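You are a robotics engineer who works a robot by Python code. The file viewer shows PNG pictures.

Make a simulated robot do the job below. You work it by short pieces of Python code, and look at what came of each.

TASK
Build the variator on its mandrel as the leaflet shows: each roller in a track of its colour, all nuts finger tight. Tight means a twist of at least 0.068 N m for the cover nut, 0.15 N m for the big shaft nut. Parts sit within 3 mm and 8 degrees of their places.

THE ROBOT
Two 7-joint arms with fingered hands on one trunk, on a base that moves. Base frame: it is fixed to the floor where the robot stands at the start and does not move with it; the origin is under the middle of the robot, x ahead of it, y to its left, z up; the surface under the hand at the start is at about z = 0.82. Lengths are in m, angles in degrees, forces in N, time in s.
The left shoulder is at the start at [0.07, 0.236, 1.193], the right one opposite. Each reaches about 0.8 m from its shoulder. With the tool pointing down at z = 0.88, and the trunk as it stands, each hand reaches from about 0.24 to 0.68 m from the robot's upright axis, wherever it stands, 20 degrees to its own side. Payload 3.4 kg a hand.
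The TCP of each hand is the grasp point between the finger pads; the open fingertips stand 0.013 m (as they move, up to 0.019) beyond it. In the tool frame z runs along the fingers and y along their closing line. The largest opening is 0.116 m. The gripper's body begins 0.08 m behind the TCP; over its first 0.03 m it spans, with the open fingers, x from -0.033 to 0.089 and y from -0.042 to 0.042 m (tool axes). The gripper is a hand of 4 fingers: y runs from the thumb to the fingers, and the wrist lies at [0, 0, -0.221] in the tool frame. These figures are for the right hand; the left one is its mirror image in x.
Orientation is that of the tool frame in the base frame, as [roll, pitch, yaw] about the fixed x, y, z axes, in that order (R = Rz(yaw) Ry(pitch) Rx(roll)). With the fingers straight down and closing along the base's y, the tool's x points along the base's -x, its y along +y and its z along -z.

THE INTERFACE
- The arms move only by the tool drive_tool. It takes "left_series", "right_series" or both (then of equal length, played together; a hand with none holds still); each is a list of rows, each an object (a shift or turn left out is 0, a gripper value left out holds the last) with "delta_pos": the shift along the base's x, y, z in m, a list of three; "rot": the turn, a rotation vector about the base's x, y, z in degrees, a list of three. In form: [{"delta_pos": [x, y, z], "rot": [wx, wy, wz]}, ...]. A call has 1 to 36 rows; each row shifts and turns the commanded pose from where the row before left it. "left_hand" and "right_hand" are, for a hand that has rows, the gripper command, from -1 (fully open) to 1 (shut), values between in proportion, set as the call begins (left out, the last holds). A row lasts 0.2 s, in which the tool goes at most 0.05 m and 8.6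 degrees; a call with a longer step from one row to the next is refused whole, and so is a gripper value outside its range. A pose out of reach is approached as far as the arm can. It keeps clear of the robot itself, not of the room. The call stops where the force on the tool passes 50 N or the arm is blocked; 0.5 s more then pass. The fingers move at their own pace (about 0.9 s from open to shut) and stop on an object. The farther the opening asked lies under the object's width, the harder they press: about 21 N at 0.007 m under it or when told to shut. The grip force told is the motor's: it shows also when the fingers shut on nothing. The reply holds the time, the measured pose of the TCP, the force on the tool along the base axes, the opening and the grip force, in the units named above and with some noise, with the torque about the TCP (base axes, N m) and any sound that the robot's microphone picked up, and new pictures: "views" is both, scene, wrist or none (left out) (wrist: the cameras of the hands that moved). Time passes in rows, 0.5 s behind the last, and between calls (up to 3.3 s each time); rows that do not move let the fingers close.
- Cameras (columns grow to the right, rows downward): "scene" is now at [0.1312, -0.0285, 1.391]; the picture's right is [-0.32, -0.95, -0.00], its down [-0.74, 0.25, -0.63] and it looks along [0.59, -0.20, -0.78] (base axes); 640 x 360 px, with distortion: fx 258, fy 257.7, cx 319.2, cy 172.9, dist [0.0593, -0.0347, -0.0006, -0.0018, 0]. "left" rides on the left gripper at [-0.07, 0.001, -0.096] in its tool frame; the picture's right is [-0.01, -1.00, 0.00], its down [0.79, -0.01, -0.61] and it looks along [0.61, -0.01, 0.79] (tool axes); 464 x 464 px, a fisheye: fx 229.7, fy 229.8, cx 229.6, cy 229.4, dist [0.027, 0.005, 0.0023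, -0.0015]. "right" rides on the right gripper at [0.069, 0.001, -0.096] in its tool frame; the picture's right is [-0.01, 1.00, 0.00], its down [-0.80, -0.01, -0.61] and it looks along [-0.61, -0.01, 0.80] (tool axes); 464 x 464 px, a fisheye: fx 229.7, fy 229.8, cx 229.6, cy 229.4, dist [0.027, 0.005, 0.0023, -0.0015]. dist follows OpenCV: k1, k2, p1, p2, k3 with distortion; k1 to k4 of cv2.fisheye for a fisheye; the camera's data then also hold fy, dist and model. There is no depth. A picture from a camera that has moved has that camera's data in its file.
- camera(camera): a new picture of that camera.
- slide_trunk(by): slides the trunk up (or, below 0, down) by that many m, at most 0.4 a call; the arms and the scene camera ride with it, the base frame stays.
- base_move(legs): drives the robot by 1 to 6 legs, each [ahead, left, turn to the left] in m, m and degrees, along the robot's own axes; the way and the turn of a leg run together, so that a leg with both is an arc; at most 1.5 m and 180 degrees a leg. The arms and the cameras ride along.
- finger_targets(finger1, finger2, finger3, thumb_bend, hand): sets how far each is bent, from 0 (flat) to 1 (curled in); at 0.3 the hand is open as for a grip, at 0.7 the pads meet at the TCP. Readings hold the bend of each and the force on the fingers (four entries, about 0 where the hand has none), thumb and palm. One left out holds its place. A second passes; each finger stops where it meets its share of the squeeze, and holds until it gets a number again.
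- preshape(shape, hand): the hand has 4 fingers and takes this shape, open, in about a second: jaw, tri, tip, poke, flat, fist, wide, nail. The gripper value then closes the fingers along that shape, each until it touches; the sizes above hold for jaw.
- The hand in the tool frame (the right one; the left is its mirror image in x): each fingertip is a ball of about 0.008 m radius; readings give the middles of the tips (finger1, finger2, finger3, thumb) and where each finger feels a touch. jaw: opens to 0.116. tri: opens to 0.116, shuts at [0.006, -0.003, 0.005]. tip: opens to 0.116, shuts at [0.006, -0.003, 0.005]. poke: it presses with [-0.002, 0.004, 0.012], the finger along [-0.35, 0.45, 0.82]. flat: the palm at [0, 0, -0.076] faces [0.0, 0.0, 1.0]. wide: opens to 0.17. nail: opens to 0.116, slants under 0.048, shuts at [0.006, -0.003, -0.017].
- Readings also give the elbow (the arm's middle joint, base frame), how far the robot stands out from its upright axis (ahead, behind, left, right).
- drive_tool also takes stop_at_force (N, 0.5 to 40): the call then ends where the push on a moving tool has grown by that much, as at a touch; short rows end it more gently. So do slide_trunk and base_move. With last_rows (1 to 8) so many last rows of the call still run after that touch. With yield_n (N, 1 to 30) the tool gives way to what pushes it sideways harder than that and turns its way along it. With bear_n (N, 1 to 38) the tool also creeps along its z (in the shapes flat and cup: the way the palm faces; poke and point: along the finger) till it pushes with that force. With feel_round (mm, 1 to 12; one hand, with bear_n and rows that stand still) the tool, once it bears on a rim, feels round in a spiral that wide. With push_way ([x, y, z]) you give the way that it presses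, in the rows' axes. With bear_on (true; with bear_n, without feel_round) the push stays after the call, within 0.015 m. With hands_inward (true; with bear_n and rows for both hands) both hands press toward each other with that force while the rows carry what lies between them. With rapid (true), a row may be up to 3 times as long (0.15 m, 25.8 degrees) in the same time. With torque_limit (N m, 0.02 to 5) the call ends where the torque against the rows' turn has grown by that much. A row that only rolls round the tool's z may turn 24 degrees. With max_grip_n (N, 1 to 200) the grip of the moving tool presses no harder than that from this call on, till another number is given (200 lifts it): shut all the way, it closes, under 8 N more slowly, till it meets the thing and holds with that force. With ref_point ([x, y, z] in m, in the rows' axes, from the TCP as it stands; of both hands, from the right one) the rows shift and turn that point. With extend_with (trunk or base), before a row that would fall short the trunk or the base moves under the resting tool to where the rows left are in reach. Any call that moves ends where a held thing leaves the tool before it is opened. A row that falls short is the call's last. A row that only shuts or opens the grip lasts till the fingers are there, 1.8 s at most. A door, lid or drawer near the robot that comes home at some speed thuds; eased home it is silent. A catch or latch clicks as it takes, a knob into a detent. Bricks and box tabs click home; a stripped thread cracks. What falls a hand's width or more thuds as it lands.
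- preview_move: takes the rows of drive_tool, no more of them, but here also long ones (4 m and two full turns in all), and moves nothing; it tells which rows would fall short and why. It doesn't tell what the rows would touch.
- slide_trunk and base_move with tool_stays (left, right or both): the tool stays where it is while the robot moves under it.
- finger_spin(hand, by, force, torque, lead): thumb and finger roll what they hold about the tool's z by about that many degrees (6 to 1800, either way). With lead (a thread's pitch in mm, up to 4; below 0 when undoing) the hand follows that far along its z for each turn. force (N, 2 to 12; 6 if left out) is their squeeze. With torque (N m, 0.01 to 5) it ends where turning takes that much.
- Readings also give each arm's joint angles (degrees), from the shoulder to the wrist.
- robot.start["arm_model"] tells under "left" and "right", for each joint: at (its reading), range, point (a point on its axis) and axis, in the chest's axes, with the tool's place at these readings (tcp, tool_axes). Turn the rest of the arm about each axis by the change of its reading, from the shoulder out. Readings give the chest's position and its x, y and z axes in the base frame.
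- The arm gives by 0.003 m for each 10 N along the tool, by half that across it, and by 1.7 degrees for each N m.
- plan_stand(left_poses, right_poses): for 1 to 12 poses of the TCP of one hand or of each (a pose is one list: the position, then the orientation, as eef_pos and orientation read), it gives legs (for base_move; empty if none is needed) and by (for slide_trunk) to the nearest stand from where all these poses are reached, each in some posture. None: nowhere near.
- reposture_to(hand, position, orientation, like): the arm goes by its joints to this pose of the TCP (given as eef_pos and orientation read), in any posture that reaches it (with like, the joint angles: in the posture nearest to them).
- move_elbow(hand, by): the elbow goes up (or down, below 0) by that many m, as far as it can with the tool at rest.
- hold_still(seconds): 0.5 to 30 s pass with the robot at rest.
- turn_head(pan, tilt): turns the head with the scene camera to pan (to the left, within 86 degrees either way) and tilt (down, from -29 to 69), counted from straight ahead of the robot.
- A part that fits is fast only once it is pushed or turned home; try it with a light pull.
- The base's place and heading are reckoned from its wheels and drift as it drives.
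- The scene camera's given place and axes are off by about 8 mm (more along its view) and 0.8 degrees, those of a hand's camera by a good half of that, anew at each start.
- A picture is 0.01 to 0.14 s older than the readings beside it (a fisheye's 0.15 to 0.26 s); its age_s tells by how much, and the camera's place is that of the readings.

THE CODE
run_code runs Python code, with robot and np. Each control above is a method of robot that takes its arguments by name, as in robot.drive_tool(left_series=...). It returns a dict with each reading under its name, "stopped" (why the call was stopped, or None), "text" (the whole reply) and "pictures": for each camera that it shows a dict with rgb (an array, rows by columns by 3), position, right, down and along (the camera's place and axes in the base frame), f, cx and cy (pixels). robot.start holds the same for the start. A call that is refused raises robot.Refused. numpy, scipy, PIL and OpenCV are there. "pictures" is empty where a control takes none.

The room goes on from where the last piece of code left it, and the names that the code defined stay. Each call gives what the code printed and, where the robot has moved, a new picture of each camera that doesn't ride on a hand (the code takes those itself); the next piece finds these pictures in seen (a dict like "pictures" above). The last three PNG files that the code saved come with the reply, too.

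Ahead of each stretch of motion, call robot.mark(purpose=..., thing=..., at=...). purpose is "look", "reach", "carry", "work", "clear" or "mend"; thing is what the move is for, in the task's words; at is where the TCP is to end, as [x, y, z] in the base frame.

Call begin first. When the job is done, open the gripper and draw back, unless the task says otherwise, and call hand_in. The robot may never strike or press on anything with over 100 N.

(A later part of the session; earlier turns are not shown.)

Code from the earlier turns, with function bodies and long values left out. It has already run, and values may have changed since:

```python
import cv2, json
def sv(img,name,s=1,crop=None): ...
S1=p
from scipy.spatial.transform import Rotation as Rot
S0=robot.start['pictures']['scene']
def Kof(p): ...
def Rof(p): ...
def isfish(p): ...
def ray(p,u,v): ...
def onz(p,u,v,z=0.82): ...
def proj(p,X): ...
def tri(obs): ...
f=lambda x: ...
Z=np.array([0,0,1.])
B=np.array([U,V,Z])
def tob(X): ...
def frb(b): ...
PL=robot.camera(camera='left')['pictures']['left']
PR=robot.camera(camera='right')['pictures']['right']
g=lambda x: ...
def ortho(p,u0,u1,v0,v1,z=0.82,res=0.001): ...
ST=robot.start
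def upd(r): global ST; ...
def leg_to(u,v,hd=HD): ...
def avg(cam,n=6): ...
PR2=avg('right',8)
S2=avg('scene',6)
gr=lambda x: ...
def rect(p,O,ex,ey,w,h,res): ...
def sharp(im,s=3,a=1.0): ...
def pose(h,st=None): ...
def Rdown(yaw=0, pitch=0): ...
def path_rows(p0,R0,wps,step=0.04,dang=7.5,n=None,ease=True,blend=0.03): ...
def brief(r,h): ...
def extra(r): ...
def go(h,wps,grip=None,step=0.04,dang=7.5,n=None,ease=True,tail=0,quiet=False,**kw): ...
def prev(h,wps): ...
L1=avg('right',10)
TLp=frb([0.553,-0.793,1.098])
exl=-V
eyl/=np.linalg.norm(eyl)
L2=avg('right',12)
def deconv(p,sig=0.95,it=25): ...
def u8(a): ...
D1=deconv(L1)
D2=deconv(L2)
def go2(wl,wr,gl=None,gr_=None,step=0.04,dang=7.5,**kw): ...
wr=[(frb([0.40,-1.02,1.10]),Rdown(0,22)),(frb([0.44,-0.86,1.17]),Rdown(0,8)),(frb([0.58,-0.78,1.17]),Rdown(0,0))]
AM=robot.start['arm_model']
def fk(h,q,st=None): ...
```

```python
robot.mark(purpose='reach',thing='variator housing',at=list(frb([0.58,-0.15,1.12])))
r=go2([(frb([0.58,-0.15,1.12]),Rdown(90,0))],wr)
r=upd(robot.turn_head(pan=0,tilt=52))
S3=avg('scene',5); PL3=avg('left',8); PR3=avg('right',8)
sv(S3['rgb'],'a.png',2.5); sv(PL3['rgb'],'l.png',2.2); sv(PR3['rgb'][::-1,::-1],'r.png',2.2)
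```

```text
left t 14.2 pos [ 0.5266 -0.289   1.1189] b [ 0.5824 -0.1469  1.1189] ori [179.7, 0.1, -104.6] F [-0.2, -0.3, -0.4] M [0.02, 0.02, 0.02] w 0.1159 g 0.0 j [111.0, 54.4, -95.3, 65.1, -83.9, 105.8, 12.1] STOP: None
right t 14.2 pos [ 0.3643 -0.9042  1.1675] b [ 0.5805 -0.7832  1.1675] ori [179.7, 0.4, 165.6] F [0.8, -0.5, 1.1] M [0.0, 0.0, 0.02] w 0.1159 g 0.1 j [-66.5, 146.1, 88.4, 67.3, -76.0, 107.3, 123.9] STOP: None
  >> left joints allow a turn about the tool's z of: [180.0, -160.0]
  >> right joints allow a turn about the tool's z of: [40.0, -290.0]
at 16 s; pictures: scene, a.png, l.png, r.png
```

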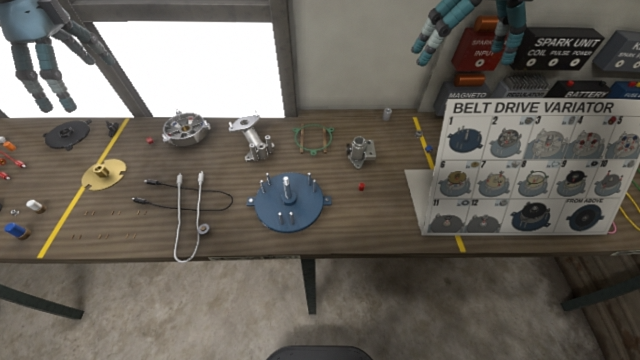

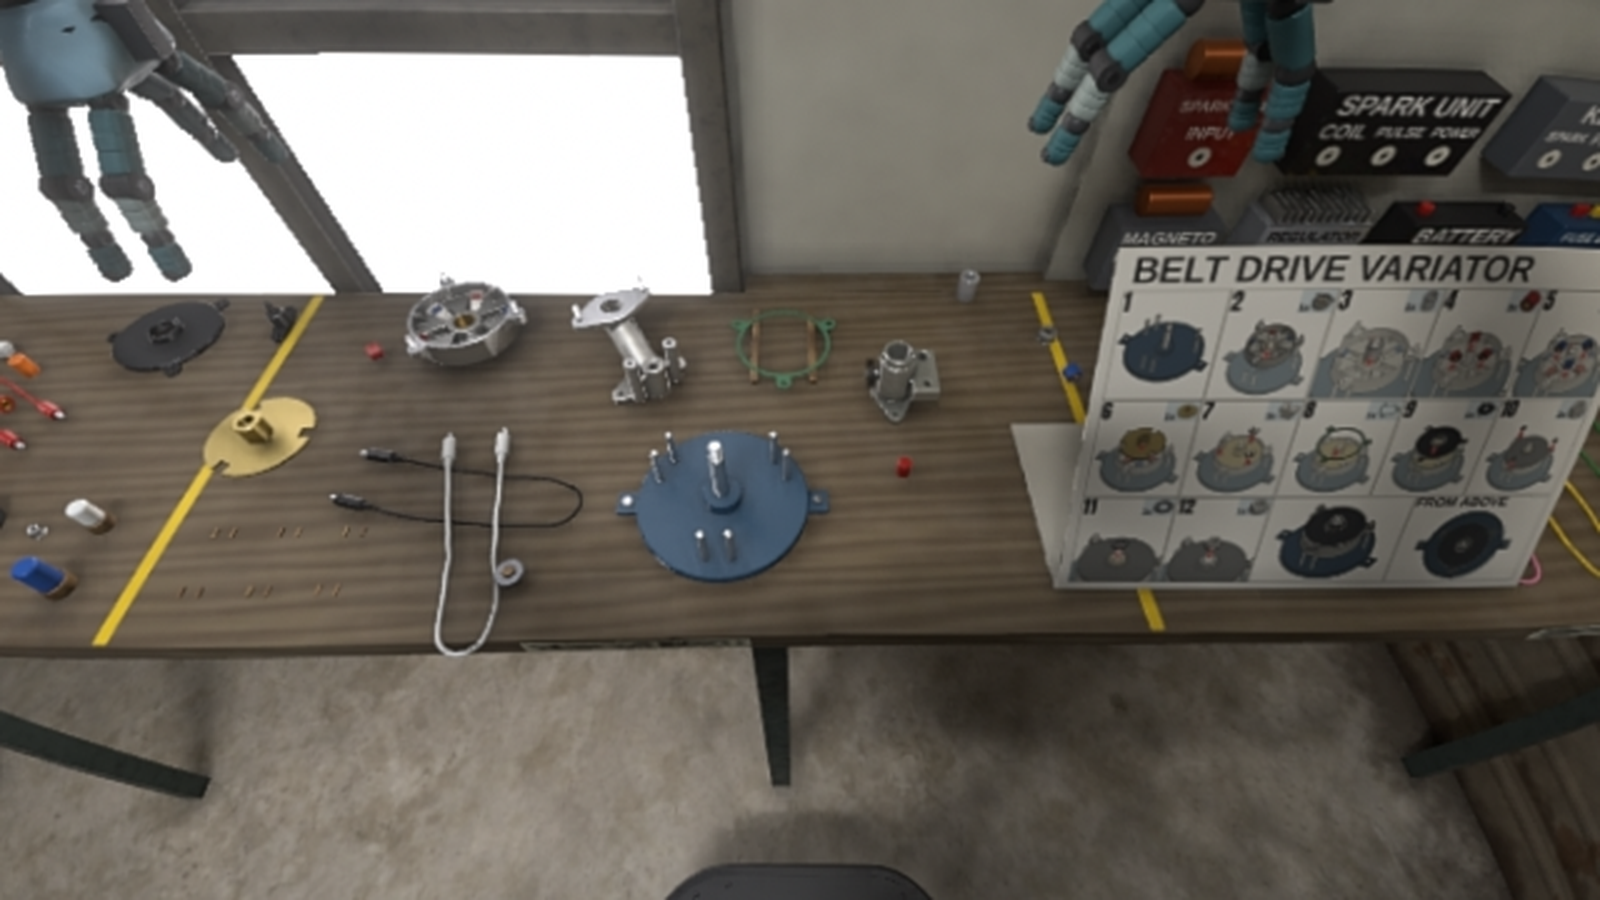

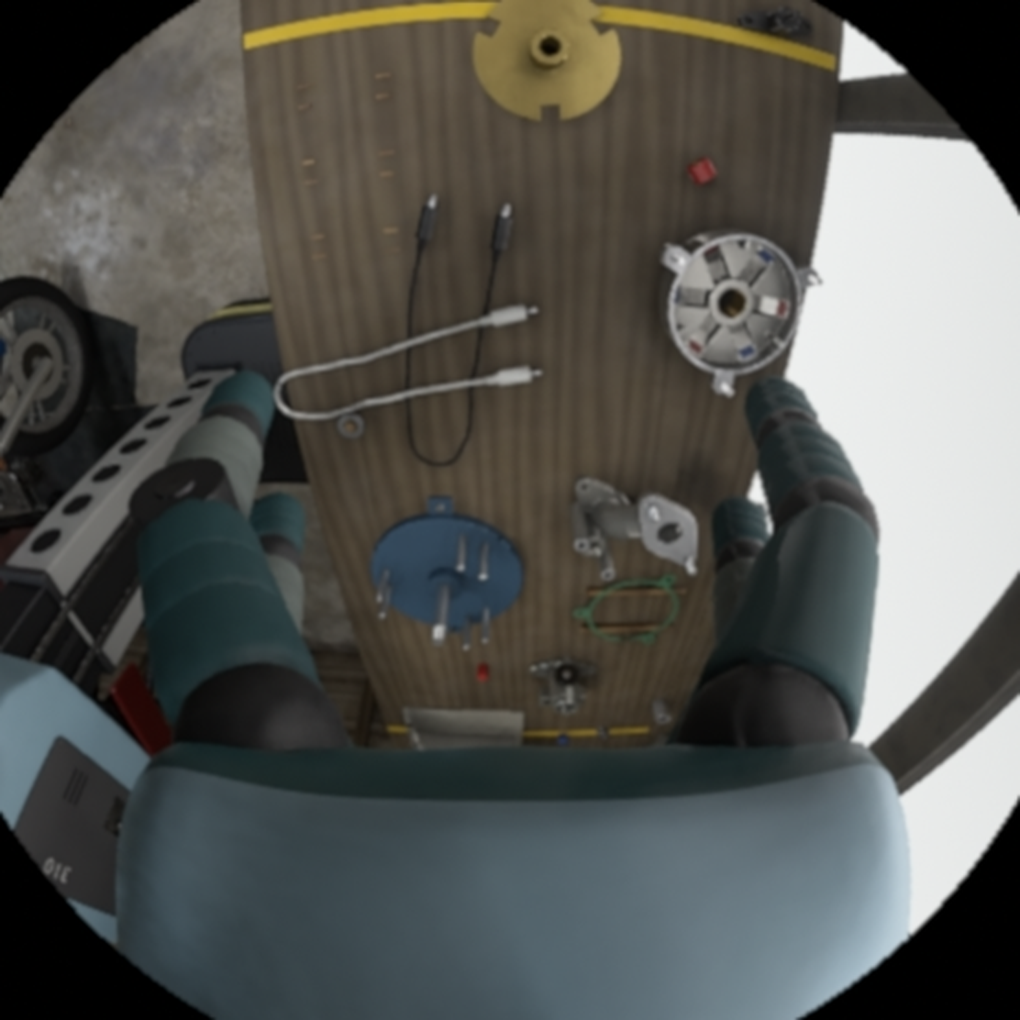

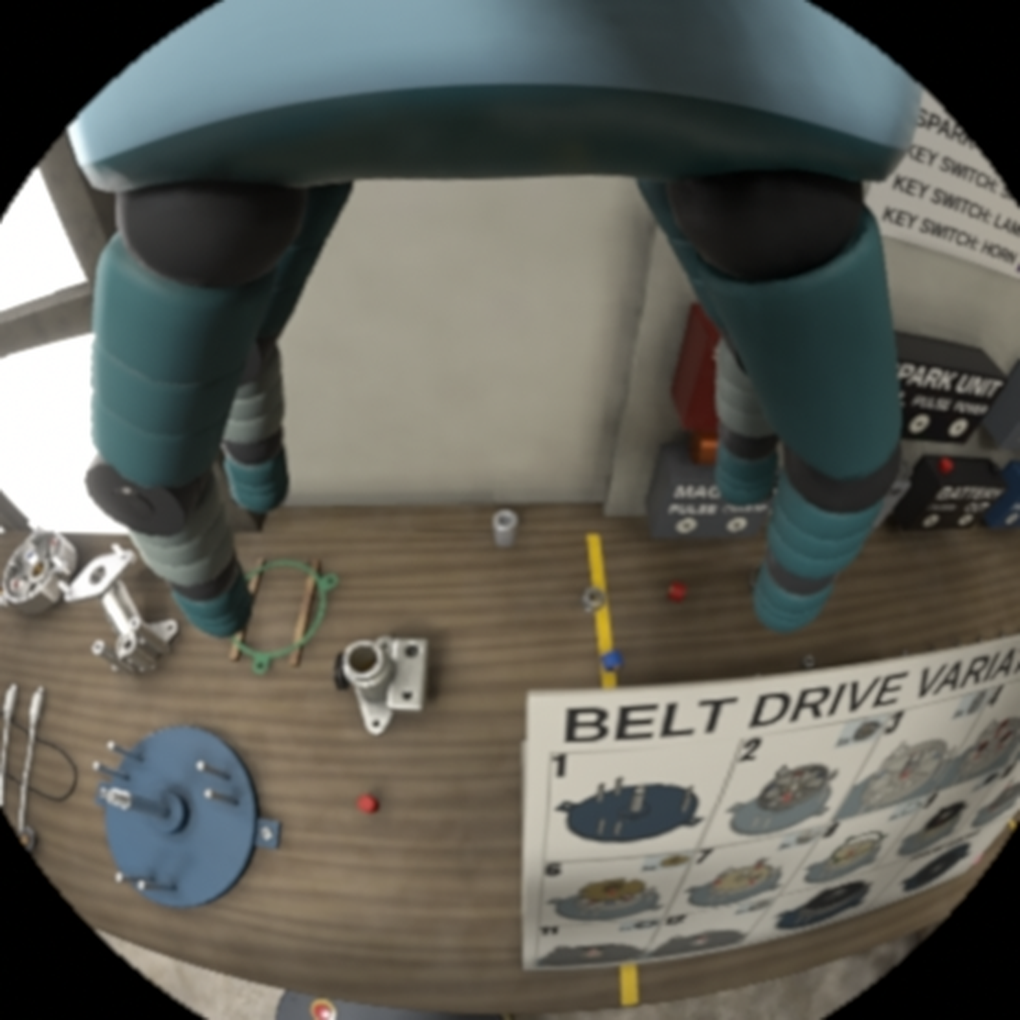

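```python
def ortho(p,u0,u1,v0,v1,z=0.82,res=0.001,gain=1.0,grid=0):
    us=np.arange(u1,u0,-res); vs=np.arange(v1,v0,-res)
    UU,VV=np.meshgrid(us,vs,indexing='ij'); X=np.stack([UU.ravel(),VV.ravel(),np.full(UU.size,z)],1)@B
    q=proj(p,X).astype(np.float32).reshape(UU.shape+(2,))
    im=u8(gain*cv2.remap(p.get('rgbf',p['rgb'].astype(np.float32)),q[...,0],q[...,1],cv2.INTER_LANCZOS4)).copy()
    if grid:
        for u in np.arange(np.ceil(u0/grid)*grid,u1,grid):
            y=int(round((u1-u)/res)); cv2.line(im,(0,y),(12,y),(255,255,0),1); cv2.putText(im,'%.3f'%u,(14,y+4),0,0.42,(255,255,0),1)
        for v in np.arange(np.ceil(v0/grid)*grid,v1,grid):
            x=int(round((v1-v)/res)); cv2.line(im,(x,0),(x,12),(255,255,0),1); cv2.putText(im,'%.3f'%v,(x-22,26),0,0.42,(255,255,0),1)
    return im
sv(ortho(deconv(PR3),0.5,0.9,-1.3,-0.6,res=0.0005,grid=0.05),'a.png')
sv(ortho(deconv(PL3),0.38,0.9,-0.4,0.12,res=0.0004,grid=0.05,gain=1.3),'b.png')
sv(ortho(deconv(S0,0.6,10),0.38,0.9,-0.02,0.8,res=0.0005,grid=0.05,gain=1.2),'c.png')
```

```text
at 16 s; pictures: a.png, b.png, c.png
```

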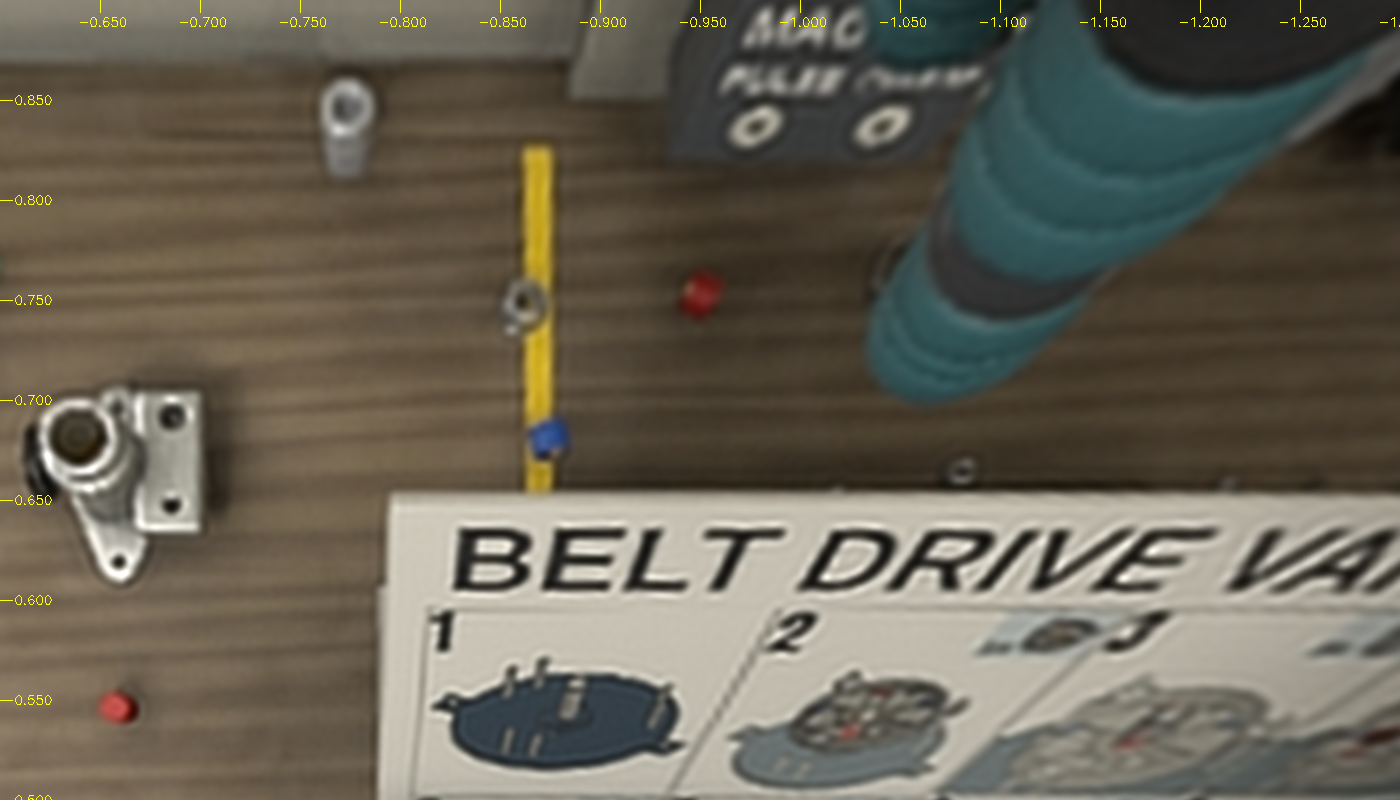

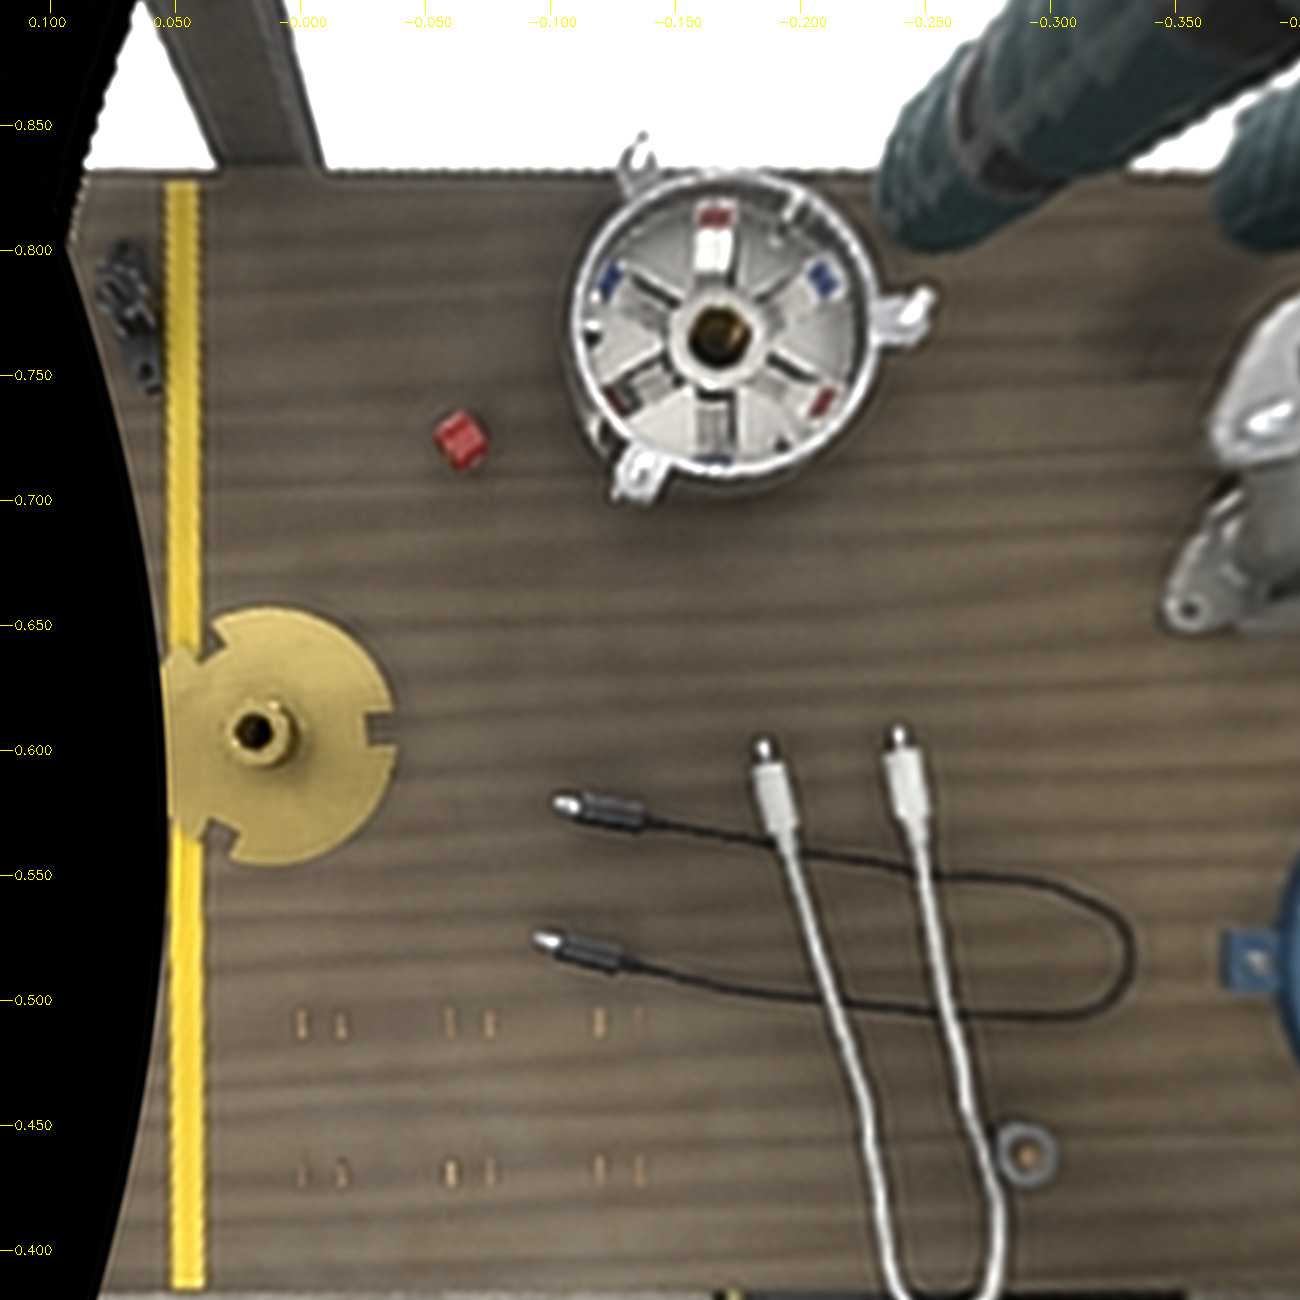

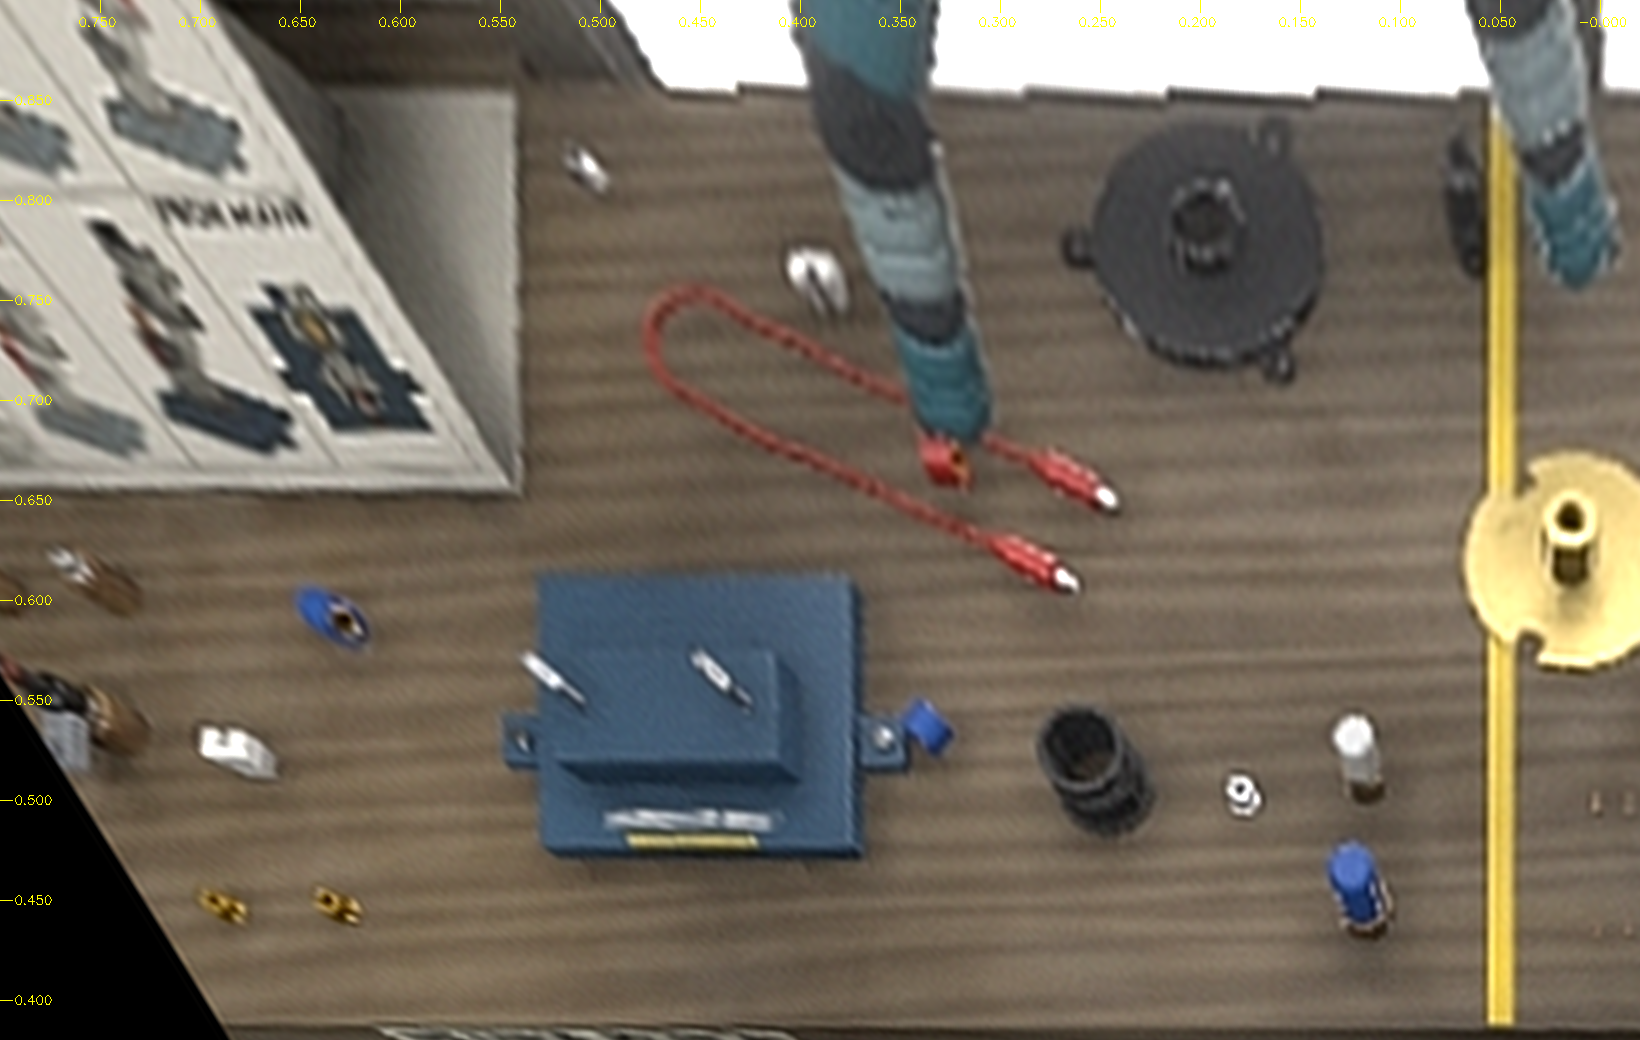

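```python
DB=[]; STAND=1
def snap(cam,n=8,tag=''):
    ps=[robot.camera(camera=cam)['pictures'][cam] for _ in range(n)]
    p=dict(ps[-1]); p['rgbf']=np.mean([q['rgb'].astype(np.float32) for q in ps],0); p['rgb']=u8(p['rgbf'].round())
    p['sd']=np.std([q['position'] for q in ps],0)
    for k in ('position','right','down','along'): p[k]=np.mean([q[k] for q in ps],0)
    p['cam']=cam; p['stand']=STAND; p['tag']=tag; p['st']={k:v for k,v in ST.items() if k not in('pictures','arm_model')}; p['id']=len(DB); DB.append(p); return p
for p,c,s,t in ((S0,'scene',0,'S0'),(S1,'scene',0,'S1'),(PL,'left',0,'PL'),(PR,'right',0,'PR'),(S2,'scene',1,'S2'),(PR2,'right',1,'PR2'),(L1,'right',1,'L1'),(L2,'right',1,'L2'),(S3,'scene',1,'S3'),(PL3,'left',1,'PL3'),(PR3,'right',1,'PR3')):
    p['cam']=c;p['stand']=s;p['tag']=t;p['id']=len(DB);DB.append(p)
r=upd(robot.preshape(shape='tri',hand='left')); 
for k in ('left_width','left_bend','left_fingertips'): print(k,r[k])
extra(r)
r=upd(robot.preshape(shape='tip',hand='right'))
for k in ('right_width','right_bend','right_fingertips'): print(k,r[k])
extra(r)
a=snap('left',6); b=snap('right',6); print(a['sd'],b['sd'])
sv(np.hstack([a['rgb'],b['rgb']]),'a.png',2)
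print(robot.camera(camera='left').keys())
```

```text
left_width 0.1159
left_bend [0.3, 0.3, 0.3, 0.3]
left_fingertips [[-0.0192, 0.066, 0.005], [0.019, 0.0667, 0.0051], [0.0194, -0.0662, 0.0049], [-0.0198, -0.0663, 0.0057]]
right_width 0.1159
right_bend [0.3, 0.3, 0.3, 0.3]
right_fingertips [[0.0195, 0.067, 0.0042], [-0.0186, 0.0664, 0.0047], [-0.0196, -0.0658, 0.0056], [0.0188, -0.0659, 0.005]]
[0. 0. 0.] [0. 0. 0.]
dict_keys(['stopped', 'text', 'taken', 'pictures'])
at 18 s; pictures: scene, a.png
```

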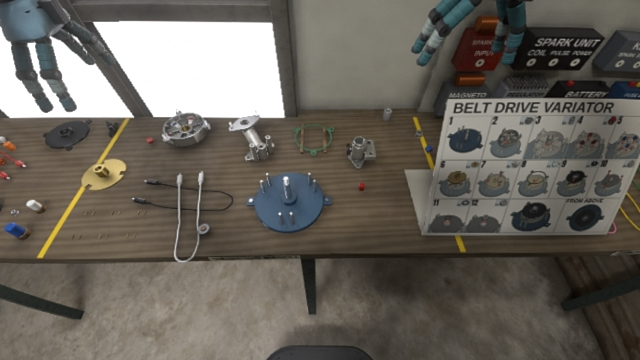

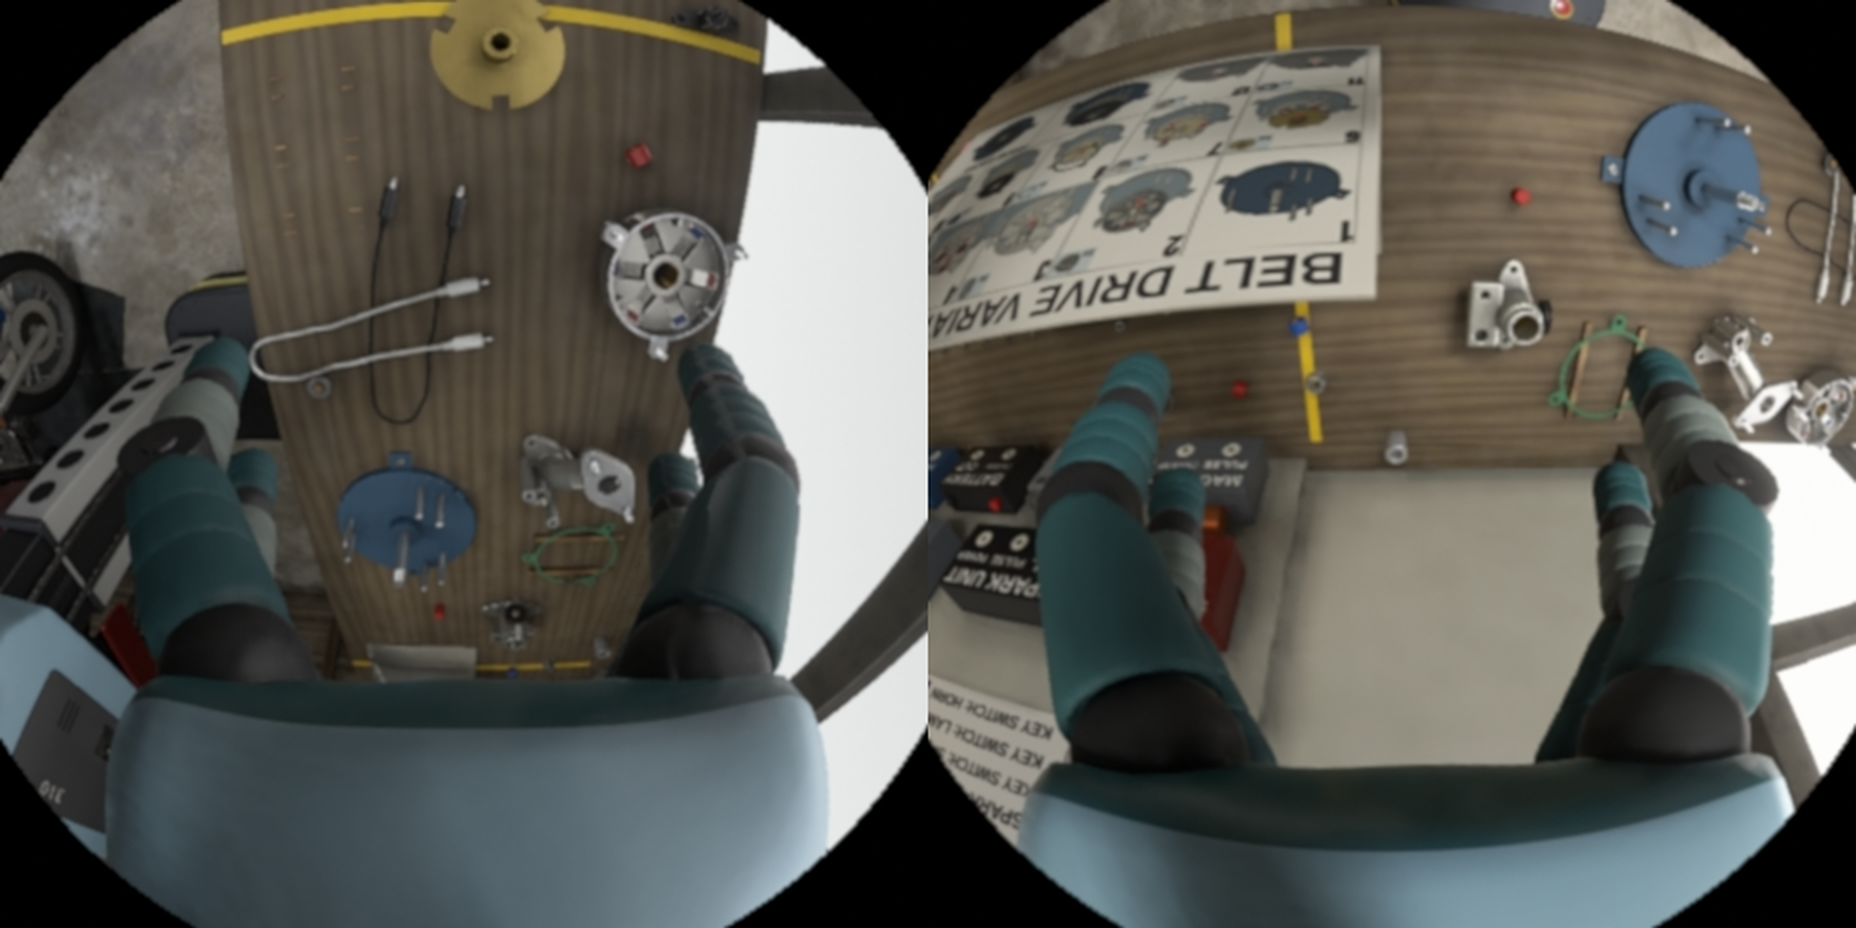

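```python
def zoom(p,c,half,s=6,gain=1.0,dec=True,pts=(),lines=(),ticks=True,gamma=1.0):
    q=deconv(p,0.85 if p['cam']!='scene' else 0.55,12) if dec else p
    hx,hy=(half,half) if np.isscalar(half) else half
    x0,y0=c[0]-hx,c[1]-hy
    xs=x0+np.arange(int(2*hx*s))/s; ys=y0+np.arange(int(2*hy*s))/s
    XX,YY=np.meshgrid(xs.astype(np.float32),ys.astype(np.float32))
    im=cv2.remap(q.get('rgbf',q['rgb'].astype(np.float32)),XX,YY,cv2.INTER_LANCZOS4)
    im=u8(255*np.clip(gain*im/255,0,1)**gamma).copy()
    T=lambda a:np.round((np.asarray(a)-[x0,y0])*s*16).astype(np.int32)
    for L in lines:
        col=(0,255,0)
        if isinstance(L,tuple): L,col=L
        cv2.polylines(im,[T(L)],False,col,1,cv2.LINE_AA,4)
    for a in pts:
        a=T(a); cv2.circle(im,(int(a[0]),int(a[1])),32,(255,0,255),-1,cv2.LINE_AA,4)
    if ticks:
        st=10 if s>=4 else 20
        for x in range(int(np.ceil(x0/st)*st),int(x0+2*hx),st):
            X=int(round((x-x0)*s)); cv2.line(im,(X,0),(X,8),(255,255,0),1); cv2.putText(im,str(x),(X-12,20),0,0.4,(255,255,0),1)
        for y in range(int(np.ceil(y0/st)*st),int(y0+2*hy),st):
            Y=int(round((y-y0)*s)); cv2.line(im,(0,Y),(8,Y),(255,255,0),1); cv2.putText(im,str(y),(10,Y+4),0,0.4,(255,255,0),1)
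    return im
def circ(C,r,n=None,k=72):
    n=Z if n is None else np.asarray(n)/np.linalg.norm(n); a=np.cross(n,[1,0,0.01]); a/=np.linalg.norm(a); b=np.cross(n,a); t=np.linspace(0,2*np.pi,k+1)
    return np.asarray(C)+r*(np.outer(np.cos(t),a)+np.outer(np.sin(t),b))
def sph(p,C,r): return circ(C,r,np.asarray(C)-p['position'])
def tipsw(h,st=None):
    st=st or ST; p,R=pose(h,st); return p+R.apply(np.array(st[h+'_fingertips']))
ims=[]
for p in (a,b):
    h=p['cam']; tw=tipsw(h,p['st']); P0,R0=pose(h,p['st'])
    print(h,R0.inv().apply(p['position']-P0),R0.inv().apply(Rof(p).T))
    L=[proj(p,sph(p,t,0.008)) for t in tw]
    ims.append(np.hstack([zoom(p,(115,212),55,7,1.5,lines=L),zoom(p,(345,212),55,7,1.5,lines=L)]))
sv(np.vstack(ims),'a.png')
```

```text
left [-0.0692  0.0035 -0.0966] [[-0.0095 -1.     -0.0014]
 [ 0.7956 -0.0067 -0.6057]
 [ 0.6057 -0.0069  0.7957]]
right [ 0.0686 -0.0007 -0.0957] [[-0.0077  1.     -0.0002]
 [-0.7956 -0.0062 -0.6059]
 [-0.6058 -0.0045  0.7956]]
at 18 s; pictures: a.png
```

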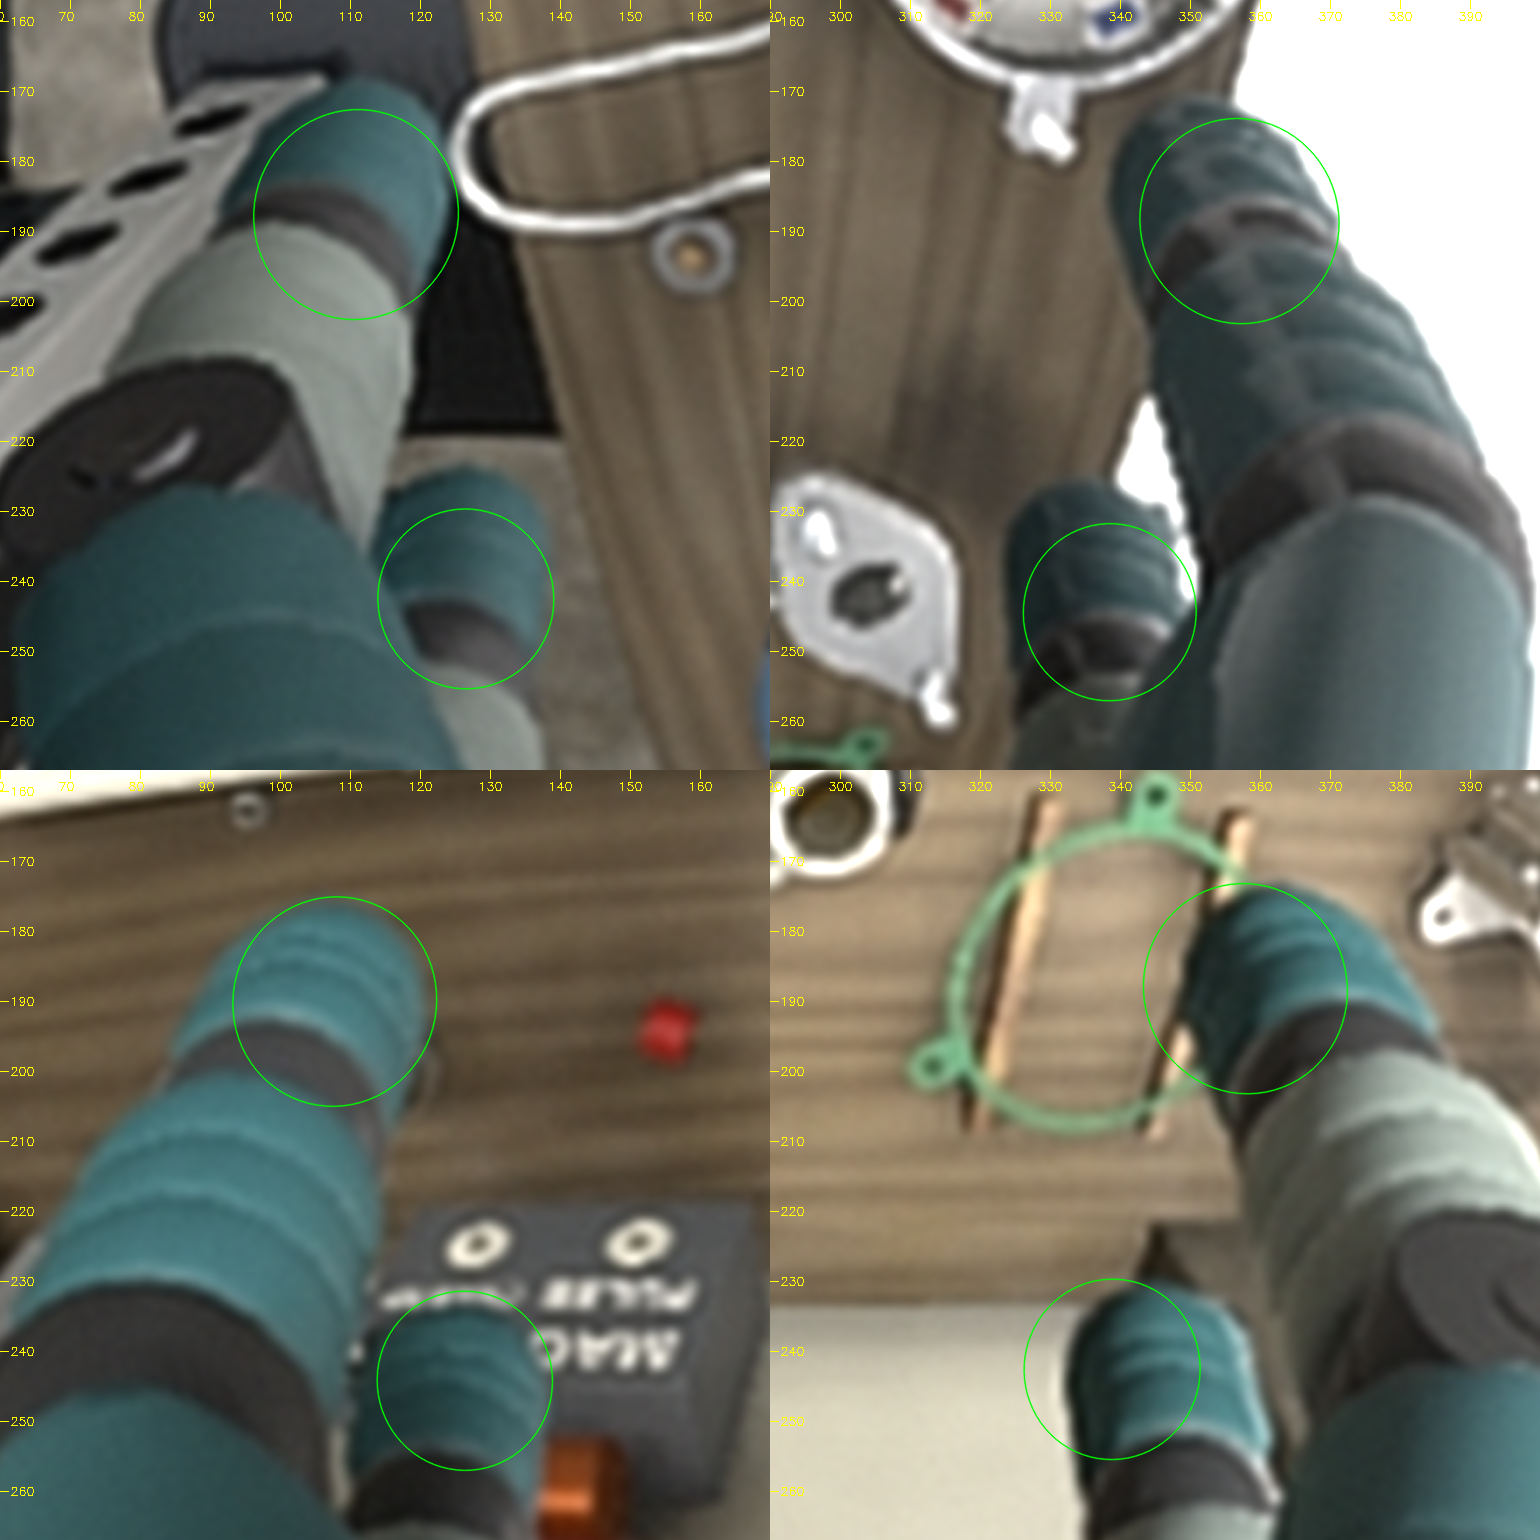

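```python
for i in range(4):
    r=upd(robot.hold_still(seconds=0.5))
    for h in ('left','right'):
        c=robot.camera(camera=h)['pictures'][h]; P0,R0=pose(h)
        print(h,P0,r[h+'_orientation'],c['position'],R0.inv().apply(c['position']-P0),r['robot x, y, heading'],r['chest position'])
print(robot.camera(camera='left')['taken'])
```

```text
left [ 0.5264 -0.2891  1.1191] [179.7, 0.0, -104.6] [ 0.5409 -0.2214  1.2157] [-0.0692  0.0035 -0.0966] [-0.1034, -0.5433, -15.6] [-0.1001, -0.5425, 1.1938]
right [ 0.3649 -0.9042  1.1679] [179.7, 0.4, 165.6] [ 0.2975 -0.8881  1.2631] [ 0.0686 -0.0007 -0.0957] [-0.1034, -0.5433, -15.6] [-0.1001, -0.5425, 1.1938]
left [ 0.5264 -0.2891  1.1191] [179.7, 0.0, -104.6] [ 0.5409 -0.2214  1.2157] [-0.0692  0.0035 -0.0966] [-0.1034, -0.5433, -15.6] [-0.1001, -0.5425, 1.1938]
right [ 0.3649 -0.9042  1.1679] [179.7, 0.4, 165.6] [ 0.2975 -0.8881  1.2631] [ 0.0686 -0.0007 -0.0957] [-0.1034, -0.5433, -15.6] [-0.1001, -0.5425, 1.1938]
left [ 0.5264 -0.2891  1.1191] [179.7, 0.0, -104.6] [ 0.5409 -0.2214  1.2157] [-0.0692  0.0035 -0.0966] [-0.1034, -0.5433, -15.6] [-0.1001, -0.5425, 1.1938]
right [ 0.3649 -0.9042  1.1679] [179.7, 0.4, 165.6] [ 0.2975 -0.8881  1.2631] [ 0.0686 -0.0007 -0.0957] [-0.1034, -0.5433, -15.6] [-0.1001, -0.5425, 1.1938]
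left [ 0.5264 -0.2891  1.1191] [179.7, 0.0, -104.6] [ 0.5409 -0.2214  1.2157] [-0.0692  0.0035 -0.0966] [-0.1034, -0.5433, -15.6] [-0.1001, -0.5425, 1.1938]
right [ 0.3649 -0.9042  1.1678] [179.7, 0.4, 165.6] [ 0.2975 -0.8881  1.263 ] [ 0.0686 -0.0007 -0.0957] [-0.1034, -0.5433, -15.6] [-0.1001, -0.5425, 1.1938]
at 20 s; pictures: scene
```

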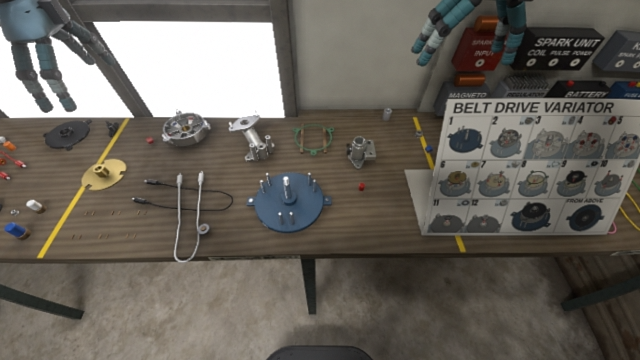

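```python
for h,c in (('left',PL),('right',PR)):
    P0,R0=pose(h,robot.start); print(h,R0.inv().apply(c['position']-P0),R0.inv().apply(Rof(c).T).ravel(), 'base-frame diff',c['position']-P0)
for c,pos,ori in ((PR2,[0.1245,-0.9606,1.1811],[179.9,-0.1,164.4]),(L1,[0.2003,-1.0381,1.021],[179.9,34.8,165.1]),(L2,[0.1594,-1.2003,1.022],[-179.8,34.9,165.5])):
    R0=Rot.from_euler('xyz',ori,degrees=True); print(R0.inv().apply(c['position']-pos),R0.inv().apply(Rof(c).T).ravel())
A1,B1=a,b
S4=snap('scene',6)
sv(np.hstack([zoom(A1,(203,262),42,9,1.3),zoom(B1,(382,92),42,9)]),'a.png')
sv(np.hstack([zoom(S4,(289,200),45,8),zoom(S4,(186,130),(35,45),8)]),'b.png')
sv(zoom(A1,(335,140),45,12,1.0),'c.png')
```

```text
left [-0.0705  0.0003 -0.0976] [-0.0098 -1.     -0.0008  0.7935 -0.0072 -0.6085  0.6085 -0.0066  0.7935] base-frame diff [0.0705 0.0001 0.0976]
right [ 0.0671  0.0004 -0.0978] [-0.0092  1.      0.002  -0.7967 -0.0061 -0.6043 -0.6043 -0.0071  0.7967] base-frame diff [-0.0671  0.0001  0.0978]
[ 0.0678 -0.0002 -0.0961] [-0.0114  0.9999 -0.0013 -0.7955 -0.0098 -0.6059 -0.6059 -0.0059  0.7955]
[ 0.0674  0.0002 -0.095 ] [-0.008   1.     -0.0015 -0.7955 -0.0073 -0.606  -0.606  -0.0037  0.7955]
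[ 0.0701 -0.0006 -0.0928] [-0.0097  1.     -0.0021 -0.7931 -0.0089 -0.6091 -0.6091 -0.0042  0.7931]
at 20 s; pictures: a.png, b.png, c.png
```

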